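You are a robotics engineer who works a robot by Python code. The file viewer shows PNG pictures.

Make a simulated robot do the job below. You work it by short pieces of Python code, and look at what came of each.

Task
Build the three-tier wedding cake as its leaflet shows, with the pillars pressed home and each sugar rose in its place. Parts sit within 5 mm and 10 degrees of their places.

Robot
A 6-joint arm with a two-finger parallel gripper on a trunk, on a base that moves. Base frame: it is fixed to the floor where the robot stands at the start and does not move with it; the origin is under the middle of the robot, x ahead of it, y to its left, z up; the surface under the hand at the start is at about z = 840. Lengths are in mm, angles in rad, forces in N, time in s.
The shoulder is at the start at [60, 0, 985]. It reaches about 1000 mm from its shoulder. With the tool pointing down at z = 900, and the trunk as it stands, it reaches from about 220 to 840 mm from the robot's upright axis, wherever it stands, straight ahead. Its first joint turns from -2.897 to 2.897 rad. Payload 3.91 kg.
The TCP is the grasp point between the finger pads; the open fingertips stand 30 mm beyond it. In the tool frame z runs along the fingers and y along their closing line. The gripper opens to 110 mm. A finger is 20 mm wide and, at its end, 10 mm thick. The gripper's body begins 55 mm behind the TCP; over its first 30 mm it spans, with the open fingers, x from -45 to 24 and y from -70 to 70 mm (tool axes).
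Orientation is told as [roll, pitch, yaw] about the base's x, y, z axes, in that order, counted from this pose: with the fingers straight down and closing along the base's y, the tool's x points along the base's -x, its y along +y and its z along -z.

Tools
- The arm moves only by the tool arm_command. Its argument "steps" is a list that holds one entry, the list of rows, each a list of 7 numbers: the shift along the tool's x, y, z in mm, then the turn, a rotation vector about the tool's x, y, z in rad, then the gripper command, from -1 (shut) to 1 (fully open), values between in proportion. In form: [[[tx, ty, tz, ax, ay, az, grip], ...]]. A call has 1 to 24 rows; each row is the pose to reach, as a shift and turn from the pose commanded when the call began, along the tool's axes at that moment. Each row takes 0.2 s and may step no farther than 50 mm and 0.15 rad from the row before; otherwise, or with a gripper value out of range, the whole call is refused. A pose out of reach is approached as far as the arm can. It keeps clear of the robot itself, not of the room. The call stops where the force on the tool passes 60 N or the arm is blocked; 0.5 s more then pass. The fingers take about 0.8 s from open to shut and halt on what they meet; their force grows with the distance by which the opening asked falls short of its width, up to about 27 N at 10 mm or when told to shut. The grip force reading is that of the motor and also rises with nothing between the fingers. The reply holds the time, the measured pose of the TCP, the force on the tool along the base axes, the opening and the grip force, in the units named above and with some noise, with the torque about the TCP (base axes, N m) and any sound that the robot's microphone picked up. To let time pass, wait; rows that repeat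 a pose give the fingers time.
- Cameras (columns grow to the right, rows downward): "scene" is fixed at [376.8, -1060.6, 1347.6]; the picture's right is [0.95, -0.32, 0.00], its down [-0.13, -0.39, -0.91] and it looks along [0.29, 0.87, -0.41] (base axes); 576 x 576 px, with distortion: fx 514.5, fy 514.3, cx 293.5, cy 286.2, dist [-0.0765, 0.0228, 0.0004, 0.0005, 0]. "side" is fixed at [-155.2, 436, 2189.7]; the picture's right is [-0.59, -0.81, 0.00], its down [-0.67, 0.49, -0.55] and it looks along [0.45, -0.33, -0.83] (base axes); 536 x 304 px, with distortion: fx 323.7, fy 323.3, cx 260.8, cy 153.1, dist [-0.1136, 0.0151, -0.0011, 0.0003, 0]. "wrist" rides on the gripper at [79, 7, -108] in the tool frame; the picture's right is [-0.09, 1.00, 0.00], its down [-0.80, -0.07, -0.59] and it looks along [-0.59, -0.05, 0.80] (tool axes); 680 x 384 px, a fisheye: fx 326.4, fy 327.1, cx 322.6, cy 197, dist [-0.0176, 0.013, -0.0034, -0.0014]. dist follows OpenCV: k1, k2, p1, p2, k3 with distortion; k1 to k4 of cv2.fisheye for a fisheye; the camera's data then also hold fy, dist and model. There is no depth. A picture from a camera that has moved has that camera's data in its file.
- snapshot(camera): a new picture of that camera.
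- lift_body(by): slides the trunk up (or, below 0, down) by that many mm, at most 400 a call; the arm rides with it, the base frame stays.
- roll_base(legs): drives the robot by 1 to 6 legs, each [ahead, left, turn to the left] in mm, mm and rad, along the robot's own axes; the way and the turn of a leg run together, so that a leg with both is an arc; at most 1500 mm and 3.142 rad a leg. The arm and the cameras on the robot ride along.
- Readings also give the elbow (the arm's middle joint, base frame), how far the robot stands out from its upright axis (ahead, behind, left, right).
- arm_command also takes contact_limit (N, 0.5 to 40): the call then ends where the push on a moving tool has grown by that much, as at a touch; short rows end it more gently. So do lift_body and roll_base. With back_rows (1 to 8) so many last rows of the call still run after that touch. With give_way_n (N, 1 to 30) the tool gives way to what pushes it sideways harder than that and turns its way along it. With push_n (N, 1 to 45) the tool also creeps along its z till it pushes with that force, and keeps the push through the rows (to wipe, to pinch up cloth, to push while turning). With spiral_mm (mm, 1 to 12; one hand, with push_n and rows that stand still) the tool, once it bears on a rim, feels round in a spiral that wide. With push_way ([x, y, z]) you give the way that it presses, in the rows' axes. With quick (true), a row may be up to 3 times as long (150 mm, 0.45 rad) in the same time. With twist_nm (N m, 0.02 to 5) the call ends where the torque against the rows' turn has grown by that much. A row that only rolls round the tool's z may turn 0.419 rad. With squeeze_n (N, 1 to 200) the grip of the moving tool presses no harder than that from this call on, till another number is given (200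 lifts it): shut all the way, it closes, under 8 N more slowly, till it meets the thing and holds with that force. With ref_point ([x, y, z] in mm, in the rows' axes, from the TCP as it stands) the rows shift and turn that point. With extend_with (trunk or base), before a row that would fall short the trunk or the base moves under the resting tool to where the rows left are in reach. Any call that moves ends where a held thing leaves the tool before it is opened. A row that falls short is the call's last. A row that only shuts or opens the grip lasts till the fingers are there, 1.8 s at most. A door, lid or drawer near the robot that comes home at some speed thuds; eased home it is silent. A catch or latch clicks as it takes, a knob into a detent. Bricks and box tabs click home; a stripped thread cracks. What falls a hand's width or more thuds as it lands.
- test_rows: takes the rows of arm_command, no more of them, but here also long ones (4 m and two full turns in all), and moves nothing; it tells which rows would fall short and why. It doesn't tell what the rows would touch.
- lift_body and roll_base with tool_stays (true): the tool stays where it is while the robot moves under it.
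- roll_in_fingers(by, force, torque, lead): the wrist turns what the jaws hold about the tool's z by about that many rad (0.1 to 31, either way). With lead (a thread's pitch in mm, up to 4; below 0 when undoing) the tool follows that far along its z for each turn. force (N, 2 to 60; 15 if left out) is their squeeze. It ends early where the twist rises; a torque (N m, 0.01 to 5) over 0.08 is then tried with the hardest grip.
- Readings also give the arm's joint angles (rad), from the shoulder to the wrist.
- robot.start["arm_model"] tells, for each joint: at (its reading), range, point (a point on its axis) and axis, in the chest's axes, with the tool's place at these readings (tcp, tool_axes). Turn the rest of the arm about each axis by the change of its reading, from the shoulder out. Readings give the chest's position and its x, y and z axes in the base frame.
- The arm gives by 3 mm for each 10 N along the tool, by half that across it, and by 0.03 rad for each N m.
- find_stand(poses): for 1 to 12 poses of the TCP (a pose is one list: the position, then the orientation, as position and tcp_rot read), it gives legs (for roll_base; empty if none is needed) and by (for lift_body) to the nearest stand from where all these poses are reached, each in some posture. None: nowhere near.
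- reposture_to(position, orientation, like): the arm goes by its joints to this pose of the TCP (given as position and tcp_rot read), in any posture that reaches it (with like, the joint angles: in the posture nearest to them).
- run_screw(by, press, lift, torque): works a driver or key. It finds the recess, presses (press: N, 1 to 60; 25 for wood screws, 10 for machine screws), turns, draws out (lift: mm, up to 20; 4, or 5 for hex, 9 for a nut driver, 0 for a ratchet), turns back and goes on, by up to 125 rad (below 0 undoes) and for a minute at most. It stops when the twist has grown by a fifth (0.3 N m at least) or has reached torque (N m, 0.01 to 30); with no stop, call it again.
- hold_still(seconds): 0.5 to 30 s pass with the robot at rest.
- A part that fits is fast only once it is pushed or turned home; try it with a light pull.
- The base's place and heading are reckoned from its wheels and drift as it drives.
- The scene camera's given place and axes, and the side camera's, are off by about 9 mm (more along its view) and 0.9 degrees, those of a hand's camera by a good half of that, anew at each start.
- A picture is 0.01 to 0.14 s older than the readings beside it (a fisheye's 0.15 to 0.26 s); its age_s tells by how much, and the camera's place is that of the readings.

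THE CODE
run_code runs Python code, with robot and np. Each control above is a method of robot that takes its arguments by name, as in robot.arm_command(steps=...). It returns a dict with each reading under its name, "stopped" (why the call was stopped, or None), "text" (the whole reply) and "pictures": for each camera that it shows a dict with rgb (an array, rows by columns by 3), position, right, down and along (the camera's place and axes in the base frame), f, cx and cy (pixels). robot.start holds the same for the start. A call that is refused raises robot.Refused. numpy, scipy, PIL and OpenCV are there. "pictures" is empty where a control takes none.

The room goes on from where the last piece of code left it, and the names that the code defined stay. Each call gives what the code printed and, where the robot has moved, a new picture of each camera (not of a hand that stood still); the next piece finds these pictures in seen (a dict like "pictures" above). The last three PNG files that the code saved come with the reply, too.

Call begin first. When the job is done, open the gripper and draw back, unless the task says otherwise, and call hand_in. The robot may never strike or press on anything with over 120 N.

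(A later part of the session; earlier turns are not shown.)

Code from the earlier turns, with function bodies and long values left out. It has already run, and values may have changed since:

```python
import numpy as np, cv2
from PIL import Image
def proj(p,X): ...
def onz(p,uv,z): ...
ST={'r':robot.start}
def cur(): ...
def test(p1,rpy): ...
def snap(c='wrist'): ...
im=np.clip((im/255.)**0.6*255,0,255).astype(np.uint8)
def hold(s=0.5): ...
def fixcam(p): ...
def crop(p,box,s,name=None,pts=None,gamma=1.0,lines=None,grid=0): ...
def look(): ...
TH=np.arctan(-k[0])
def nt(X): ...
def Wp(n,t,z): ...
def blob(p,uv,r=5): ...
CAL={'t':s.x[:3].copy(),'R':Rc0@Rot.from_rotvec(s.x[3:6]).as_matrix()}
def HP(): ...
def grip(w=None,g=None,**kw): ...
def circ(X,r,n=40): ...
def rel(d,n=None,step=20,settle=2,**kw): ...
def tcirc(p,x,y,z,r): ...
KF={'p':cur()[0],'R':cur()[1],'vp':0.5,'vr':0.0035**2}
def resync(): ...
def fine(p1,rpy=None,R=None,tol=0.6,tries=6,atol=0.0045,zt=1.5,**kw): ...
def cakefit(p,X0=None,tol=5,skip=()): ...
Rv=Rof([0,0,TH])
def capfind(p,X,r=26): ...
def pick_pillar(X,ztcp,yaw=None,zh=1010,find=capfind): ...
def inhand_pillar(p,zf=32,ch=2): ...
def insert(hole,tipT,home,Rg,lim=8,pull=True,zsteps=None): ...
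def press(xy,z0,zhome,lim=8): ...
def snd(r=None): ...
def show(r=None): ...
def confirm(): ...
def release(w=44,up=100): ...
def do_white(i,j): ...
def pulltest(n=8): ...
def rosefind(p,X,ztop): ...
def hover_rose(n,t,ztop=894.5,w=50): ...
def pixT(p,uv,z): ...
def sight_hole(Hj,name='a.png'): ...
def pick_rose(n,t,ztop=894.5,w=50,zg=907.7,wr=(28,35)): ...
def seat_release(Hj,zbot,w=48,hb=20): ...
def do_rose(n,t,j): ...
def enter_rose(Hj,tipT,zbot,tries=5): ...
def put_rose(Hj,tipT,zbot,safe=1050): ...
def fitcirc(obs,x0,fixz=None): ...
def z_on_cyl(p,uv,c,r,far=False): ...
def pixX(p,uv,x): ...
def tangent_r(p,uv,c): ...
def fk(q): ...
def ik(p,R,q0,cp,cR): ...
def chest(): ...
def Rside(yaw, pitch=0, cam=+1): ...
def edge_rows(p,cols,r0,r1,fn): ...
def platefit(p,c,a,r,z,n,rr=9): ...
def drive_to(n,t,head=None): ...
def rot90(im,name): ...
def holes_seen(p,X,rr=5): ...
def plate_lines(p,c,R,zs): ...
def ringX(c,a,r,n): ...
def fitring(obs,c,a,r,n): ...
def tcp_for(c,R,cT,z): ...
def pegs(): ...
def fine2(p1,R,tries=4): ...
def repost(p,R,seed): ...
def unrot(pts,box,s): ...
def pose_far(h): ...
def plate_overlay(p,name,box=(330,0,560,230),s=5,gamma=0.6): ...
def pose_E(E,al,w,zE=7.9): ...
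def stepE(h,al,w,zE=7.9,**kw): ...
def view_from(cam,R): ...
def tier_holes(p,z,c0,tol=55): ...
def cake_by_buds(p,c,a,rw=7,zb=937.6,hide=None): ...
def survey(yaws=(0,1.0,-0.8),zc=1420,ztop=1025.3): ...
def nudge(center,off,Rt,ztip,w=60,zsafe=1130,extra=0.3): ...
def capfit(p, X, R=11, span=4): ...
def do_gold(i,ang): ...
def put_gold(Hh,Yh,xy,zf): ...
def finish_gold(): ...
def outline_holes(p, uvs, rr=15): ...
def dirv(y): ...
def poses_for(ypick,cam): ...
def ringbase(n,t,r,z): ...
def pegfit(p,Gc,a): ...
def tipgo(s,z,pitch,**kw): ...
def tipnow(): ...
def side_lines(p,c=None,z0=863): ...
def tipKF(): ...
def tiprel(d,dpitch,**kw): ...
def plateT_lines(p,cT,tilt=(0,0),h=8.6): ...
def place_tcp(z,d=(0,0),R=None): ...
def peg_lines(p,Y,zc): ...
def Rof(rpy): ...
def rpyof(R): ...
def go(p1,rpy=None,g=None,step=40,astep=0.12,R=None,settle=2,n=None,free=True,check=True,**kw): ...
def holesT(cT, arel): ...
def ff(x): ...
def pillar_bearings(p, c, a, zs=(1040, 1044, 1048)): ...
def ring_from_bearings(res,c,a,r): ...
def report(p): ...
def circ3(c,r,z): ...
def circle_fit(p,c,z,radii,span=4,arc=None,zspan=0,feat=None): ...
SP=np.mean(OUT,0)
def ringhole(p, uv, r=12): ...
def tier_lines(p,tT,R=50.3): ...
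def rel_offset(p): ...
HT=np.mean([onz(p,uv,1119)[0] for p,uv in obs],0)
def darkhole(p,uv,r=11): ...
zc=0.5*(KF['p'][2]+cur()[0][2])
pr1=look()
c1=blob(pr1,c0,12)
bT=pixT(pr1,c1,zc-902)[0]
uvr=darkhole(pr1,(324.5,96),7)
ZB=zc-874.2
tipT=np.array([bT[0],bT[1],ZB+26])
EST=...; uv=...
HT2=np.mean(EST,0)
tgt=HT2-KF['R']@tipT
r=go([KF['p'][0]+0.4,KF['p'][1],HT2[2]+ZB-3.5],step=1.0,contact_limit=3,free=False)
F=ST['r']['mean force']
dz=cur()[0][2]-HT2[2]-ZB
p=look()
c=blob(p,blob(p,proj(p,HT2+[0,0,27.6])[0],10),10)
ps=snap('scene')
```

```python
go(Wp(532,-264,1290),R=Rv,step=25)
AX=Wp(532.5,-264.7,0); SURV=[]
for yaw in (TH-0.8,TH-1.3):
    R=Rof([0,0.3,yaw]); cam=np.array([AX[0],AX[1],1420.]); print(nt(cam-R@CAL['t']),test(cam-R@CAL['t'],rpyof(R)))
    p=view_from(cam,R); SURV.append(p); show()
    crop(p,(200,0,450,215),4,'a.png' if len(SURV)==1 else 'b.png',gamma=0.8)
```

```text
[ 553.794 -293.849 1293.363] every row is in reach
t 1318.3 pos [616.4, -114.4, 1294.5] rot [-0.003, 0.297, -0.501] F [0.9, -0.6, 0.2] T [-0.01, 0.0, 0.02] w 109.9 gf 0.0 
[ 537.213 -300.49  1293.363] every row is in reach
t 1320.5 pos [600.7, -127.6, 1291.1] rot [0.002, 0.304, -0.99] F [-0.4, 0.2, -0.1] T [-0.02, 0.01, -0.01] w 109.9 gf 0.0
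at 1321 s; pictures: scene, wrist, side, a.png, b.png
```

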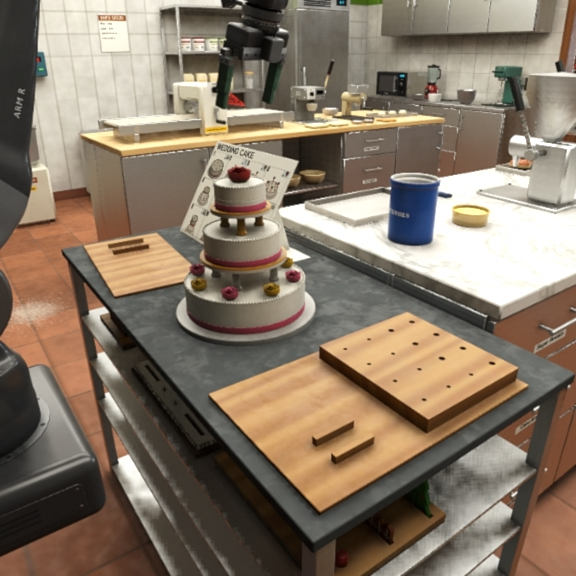

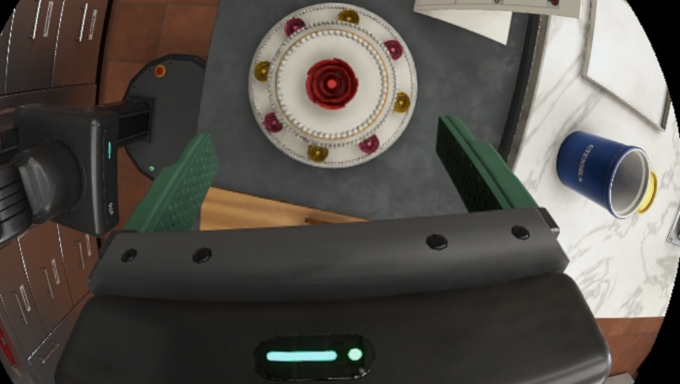

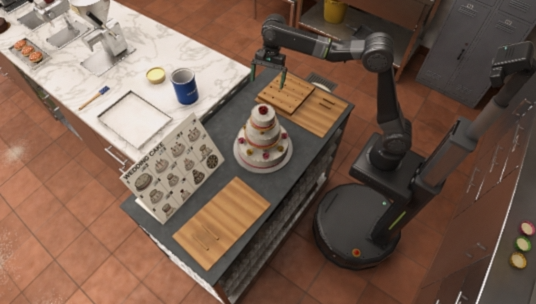

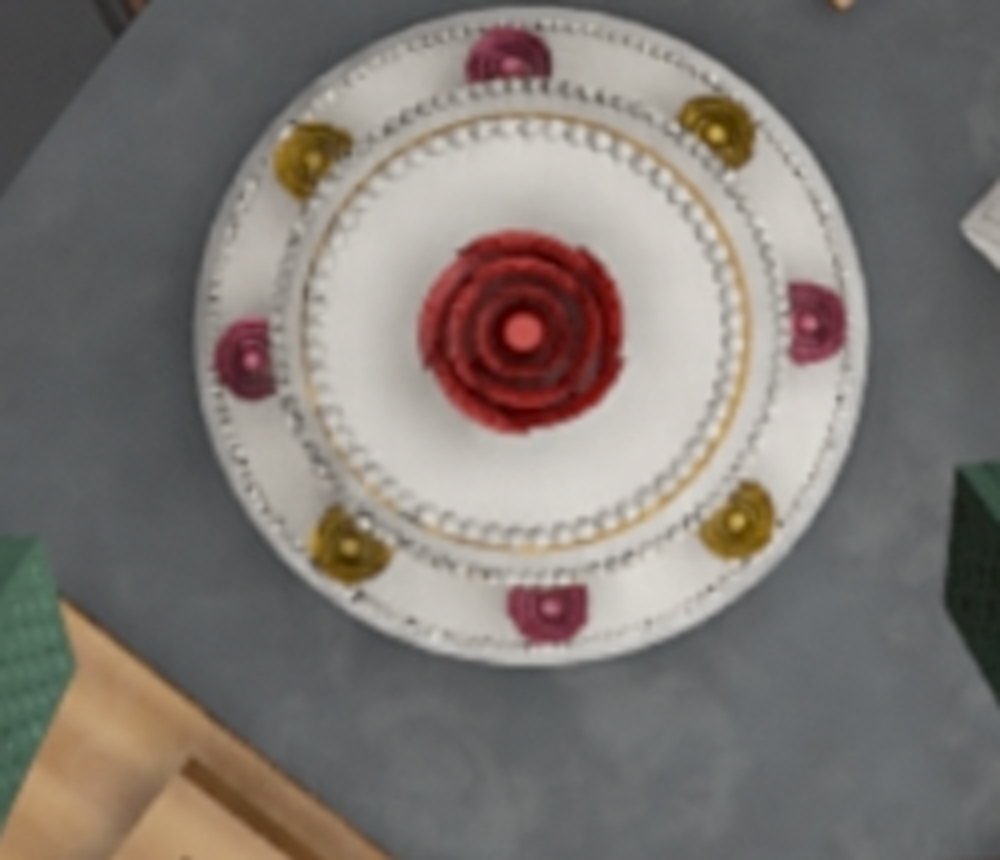

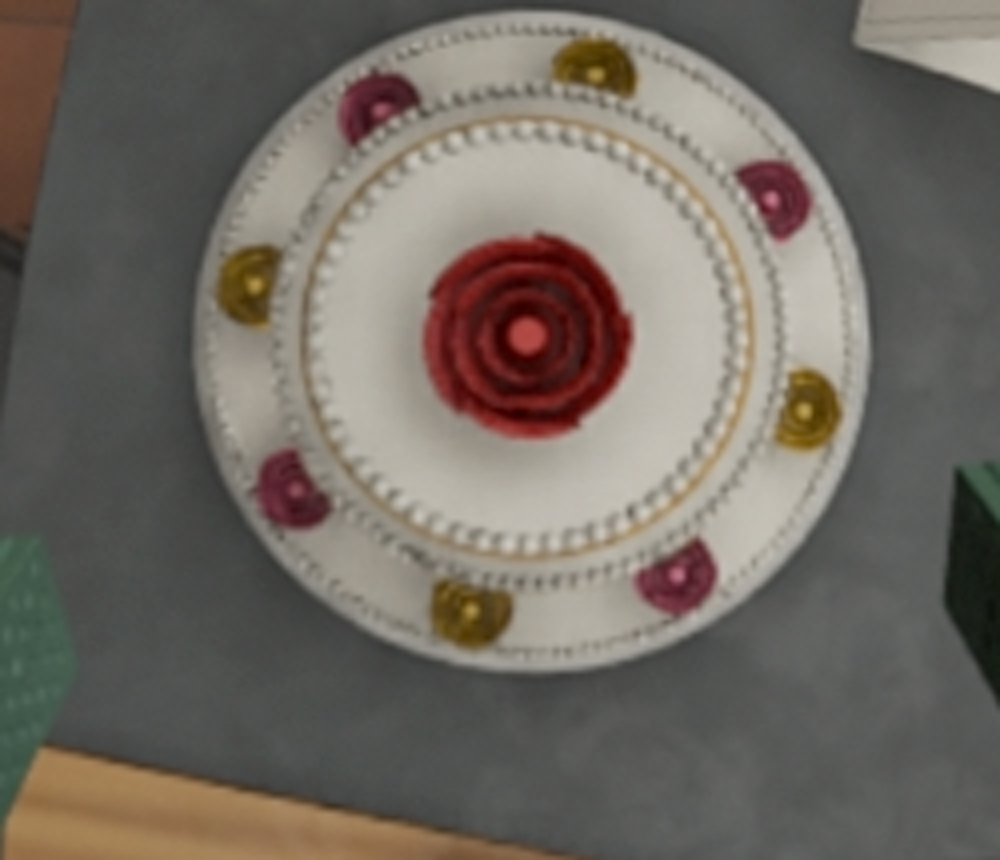

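```python
def measure(p):
    c,a,res=cake_by_buds(p,Wp(533.5,-265.2,917.6),np.radians(60.9),rw=5)
    ub=blob(p,blob(p,proj(p,HT2+[0,0,27.6])[0],7),7); B=onz(p,ub,1147)[0]
    cP,_=circle_fit(p,SP,1072.4,(60,),span=3)
    print('base',nt(c).round(1),np.degrees(a).round(1),'n buds',len(res),'max res',np.abs(res).max(),'| red bud - base',(nt(B)-nt(c))[:2].round(1),'| small plate - base',(nt(cP)-nt(c))[:2].round(1))
for p in SURV: measure(p)
```

```text
base [ 535.  -264.2  917.6] 60.9 n buds 8 max res 6.1 | red bud - base [-2.6 -0.2] | small plate - base [-2.4 -0.1]
base [ 533.7 -265.3  917.6] 61.0 n buds 8 max res 0.6 | red bud - base [-2.7  0.5] | small plate - base [-2.4  0.4]
at 1321 s; pictures: none, as the robot has not moved
```

```python
go(Wp(532,-264,1300),R=Rof([0,0.0,TH-0.3]),step=25)
go(Wp(532,-264,1300),R=Rof([0,0.0,TH+0.9]),step=25)
for i,yaw in enumerate((TH+1.85,TH+2.3)):
    R=Rof([0,0.3,yaw]); cam=np.array([AX[0],AX[1],1420.]); txt=test(cam-R@CAL['t'],rpyof(R)); print(txt)
    if 'every row' not in txt: break
    p=view_from(cam,R); SURV.append(p); show(); measure(p)
    go(KF['p']+[0,0,0.5]); p=look(); measure(p)
    crop(p,(200,0,450,215),4,'ab'[i]+'.png',gamma=0.8)
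```

```text
every row is in reach
t 1328.3 pos [571.9, -60.4, 1292.3] rot [-0.001, 0.294, 2.154] F [0.6, -0.2, 0.2] T [0.02, 0.0, -0.01] w 109.9 gf 0.1 
base [ 533.  -265.8  917.6] 60.8 n buds 8 max res 1.1 | red bud - base [-1.3  0.6] | small plate - base [-1.7  0.6]
base [ 532.5 -266.8  917.6] 60.8 n buds 8 max res 0.9 | red bud - base [-1.1  0.7] | small plate - base [-1.6  0.7]
every row is in reach
t 1331.3 pos [558.7, -68.9, 1293.4] rot [0.002, 0.304, 2.602] F [-0.1, 0.8, 0.0] T [0.01, 0.02, 0.01] w 109.9 gf 0.1 
base [ 533.8 -265.6  917.6] 60.9 n buds 8 max res 0.9 | red bud - base [-1.8  1.2] | small plate - base [-2.   0.8]
base [ 533.9 -265.5  917.6] 60.9 n buds 8 max res 0.9 | red bud - base [-1.9  1.2] | small plate - base [-2.   0.8]
at 1333 s; pictures: scene, wrist, side, a.png, b.png
```

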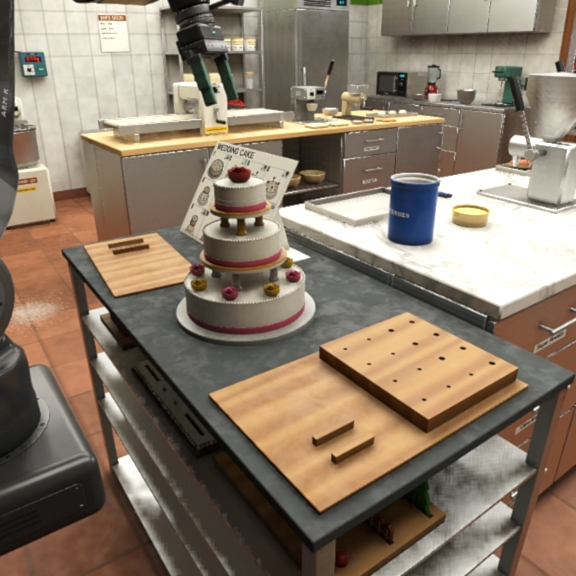

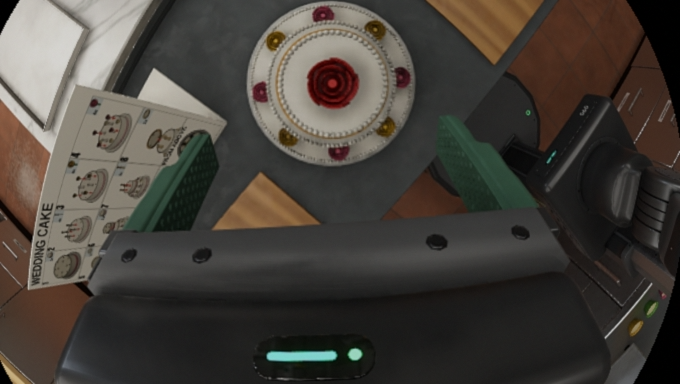

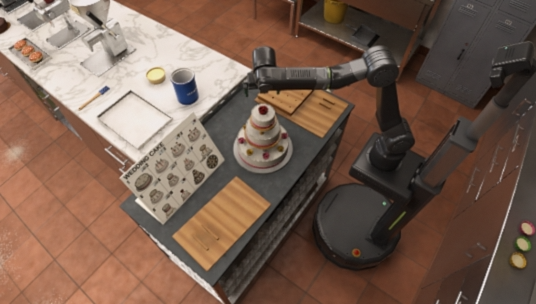

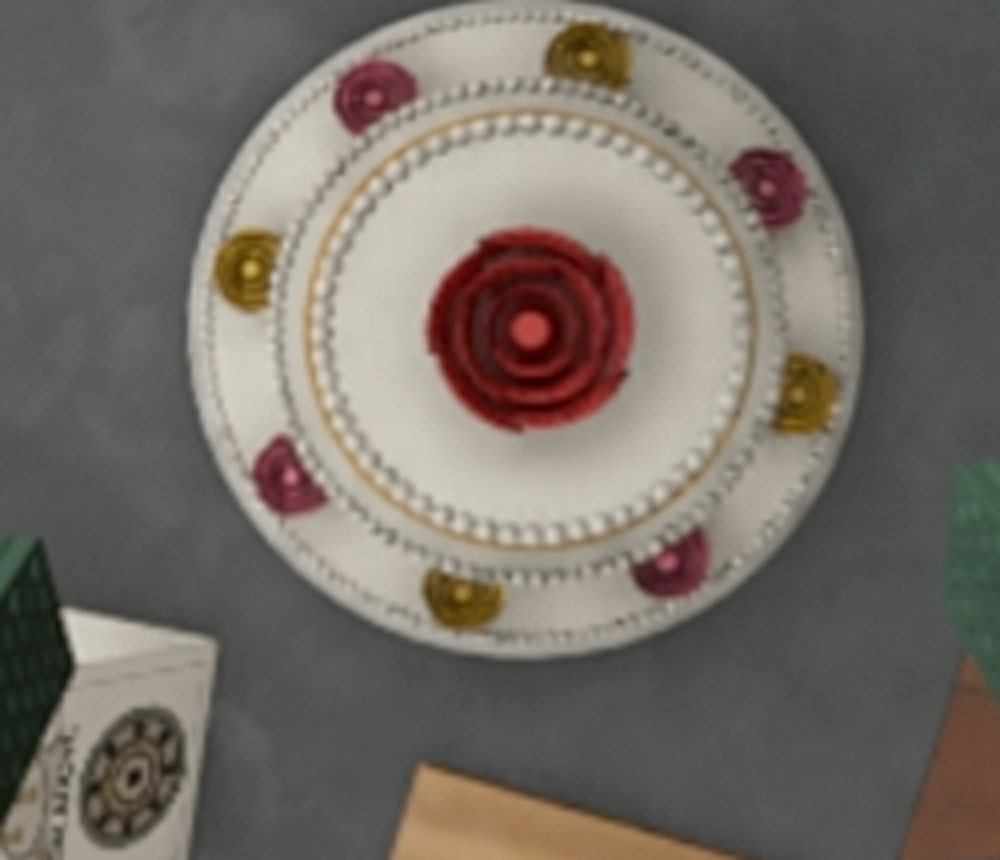

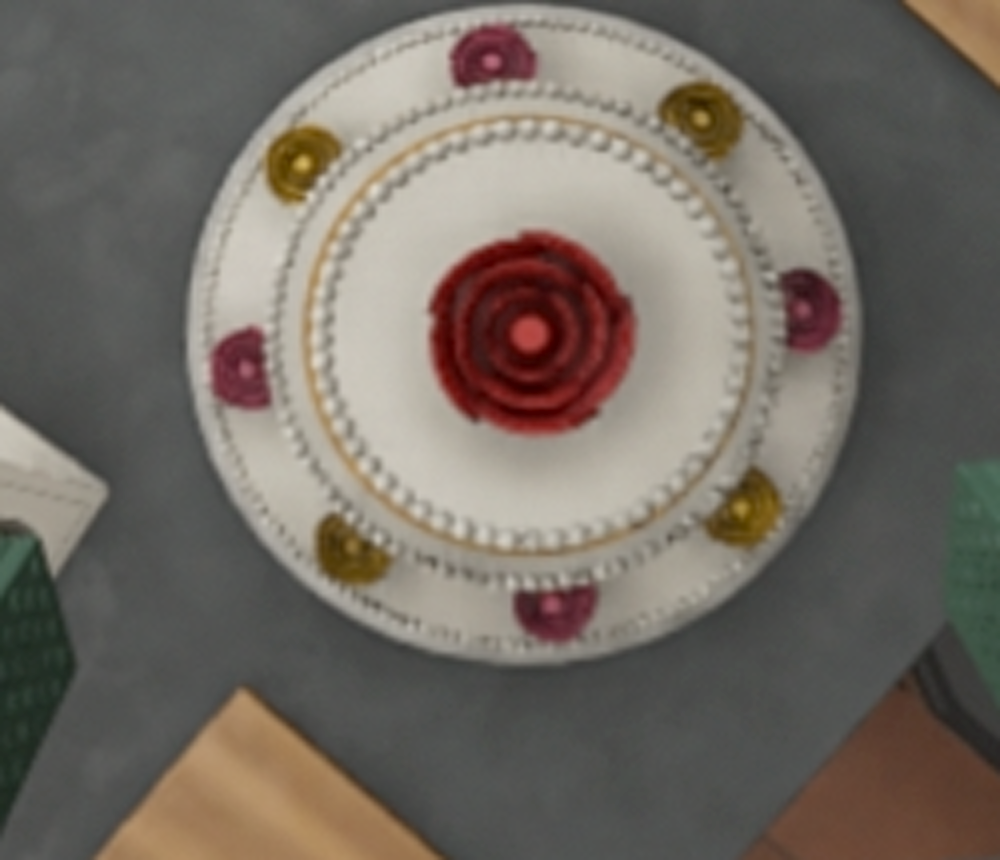

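```python
go(Wp(520,-264,1300),R=Rof([0,0.0,TH+1.2]),step=25)
go(Wp(480,-200,1300),R=Rv,step=25)
go(Wp(480,30,1270),R=Rv,step=30)
go(Wp(540,30,1150),R=Rof([0,-0.25,TH])@np.eye(3),step=20)
p=look(); im=crop(p,(120,0,540,230),3,gamma=0.9); Image.fromarray(im[::-1,::-1]).save('a.png')
```

```text
Traceback (most recent call last):
  File "code133", line 4, in <module>
    go(Wp(480,30,1270),R=Rv,step=30)
    ~~^^^^^^^^^^^^^^^^^^^^^^^^^^^^^^
  File "code106", line 15, in go
    assert 'every row is in reach' in txt,txt
           ^^^^^^^^^^^^^^^^^^^^^^^^^^^^^^
AssertionError: would fall short: row 4 (row 4: joint 3, 5 at its end (1 is at the shoulder); short by 11.0 mm and 0.0 rad; no clear posture reaches the last pose from here; it does with the base 71.0 mm ahead and 71.0 to the left; it does with the tool turned by [0.506, 0.157, 0.0] rad about the base axes; with extend_with the robot looks for a place from which the rows are in reach)
at 1338 s; pictures: scene, wrist, side
```

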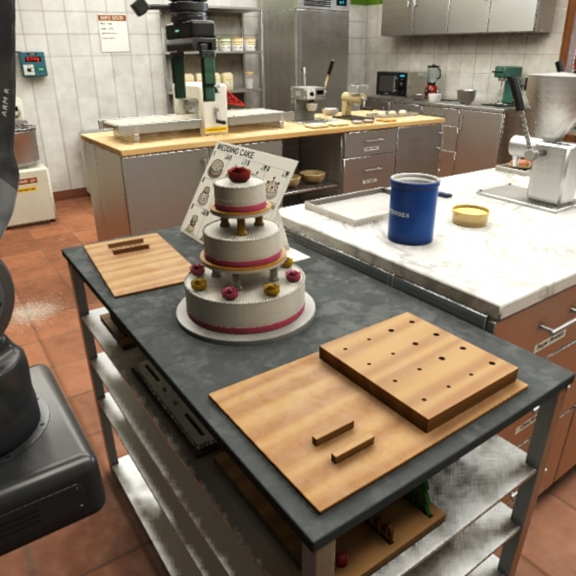

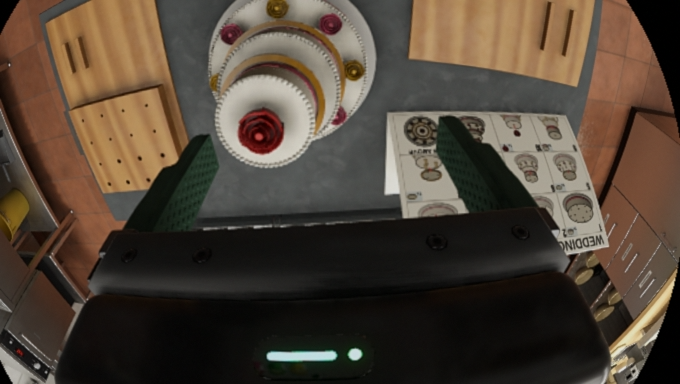

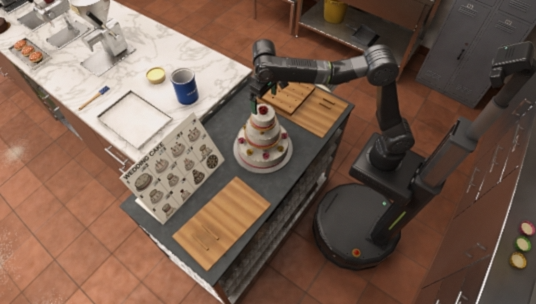

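```python
go(Wp(560,-70,1240),R=Rof([0,-0.3,TH+0.3]),step=20)
p=look(); im=crop(p,(200,0,560,215),3,gamma=0.9); Image.fromarray(im[::-1,::-1]).save('a.png')
go(Wp(480,-200,1300),R=Rv,step=25)
go(Wp(290,-450,1290),R=Rv,step=30,g=1.0); hold(3); show(); snd()
ps=snap('scene'); crop(ps,(160,140,330,350),5,'c.png',gamma=0.9)
```

```text
t 1349.4 pos [410.7, -343.5, 1287.9] rot [0.0, -0.005, 0.304] F [0.0, 0.2, -0.4] T [0.0, -0.02, 0.0] w 109.9 gf 0.1 
    {'mean force': [0.11, -0.06, 0.06]}
at 1349 s; pictures: scene, wrist, side, a.png, c.png
```

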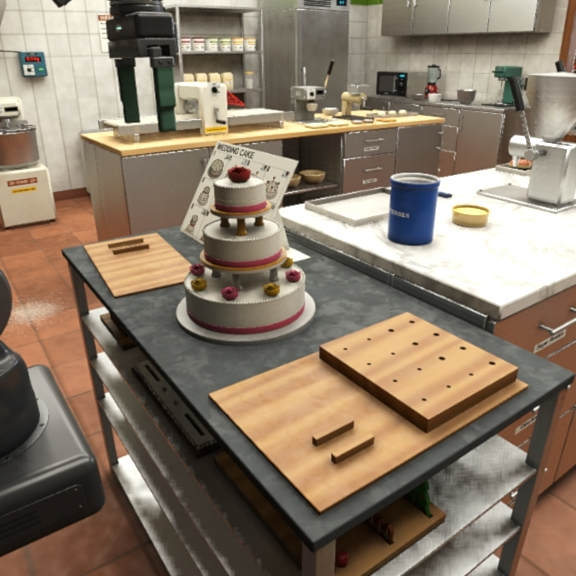

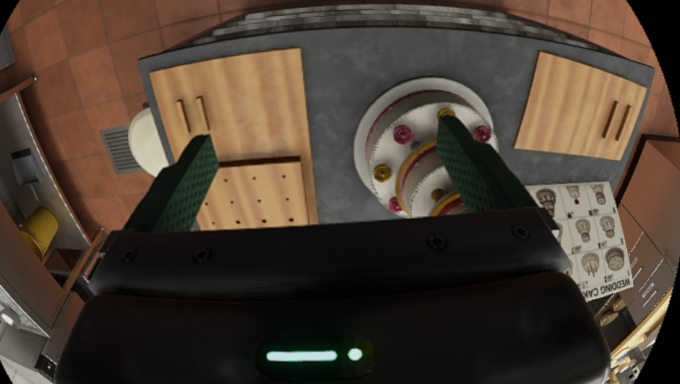

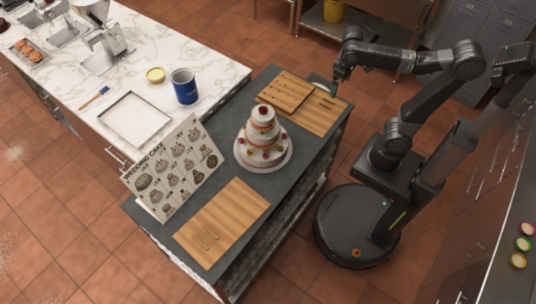

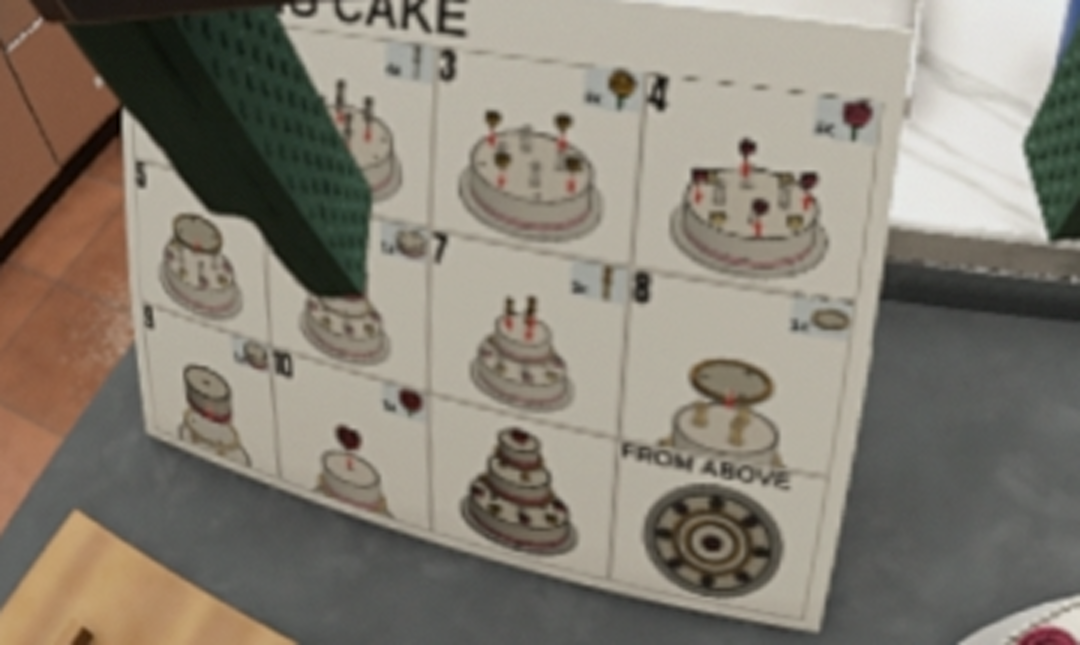

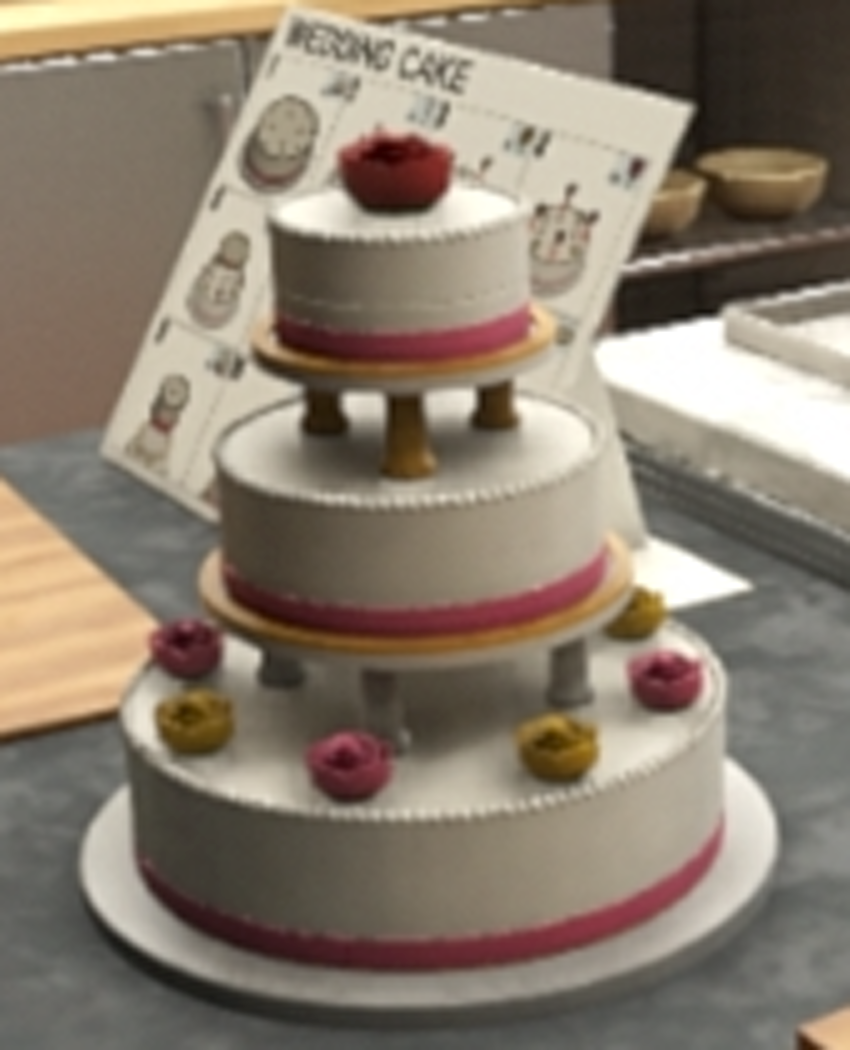

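Request:
hand_in()

```text
Handed in.
```

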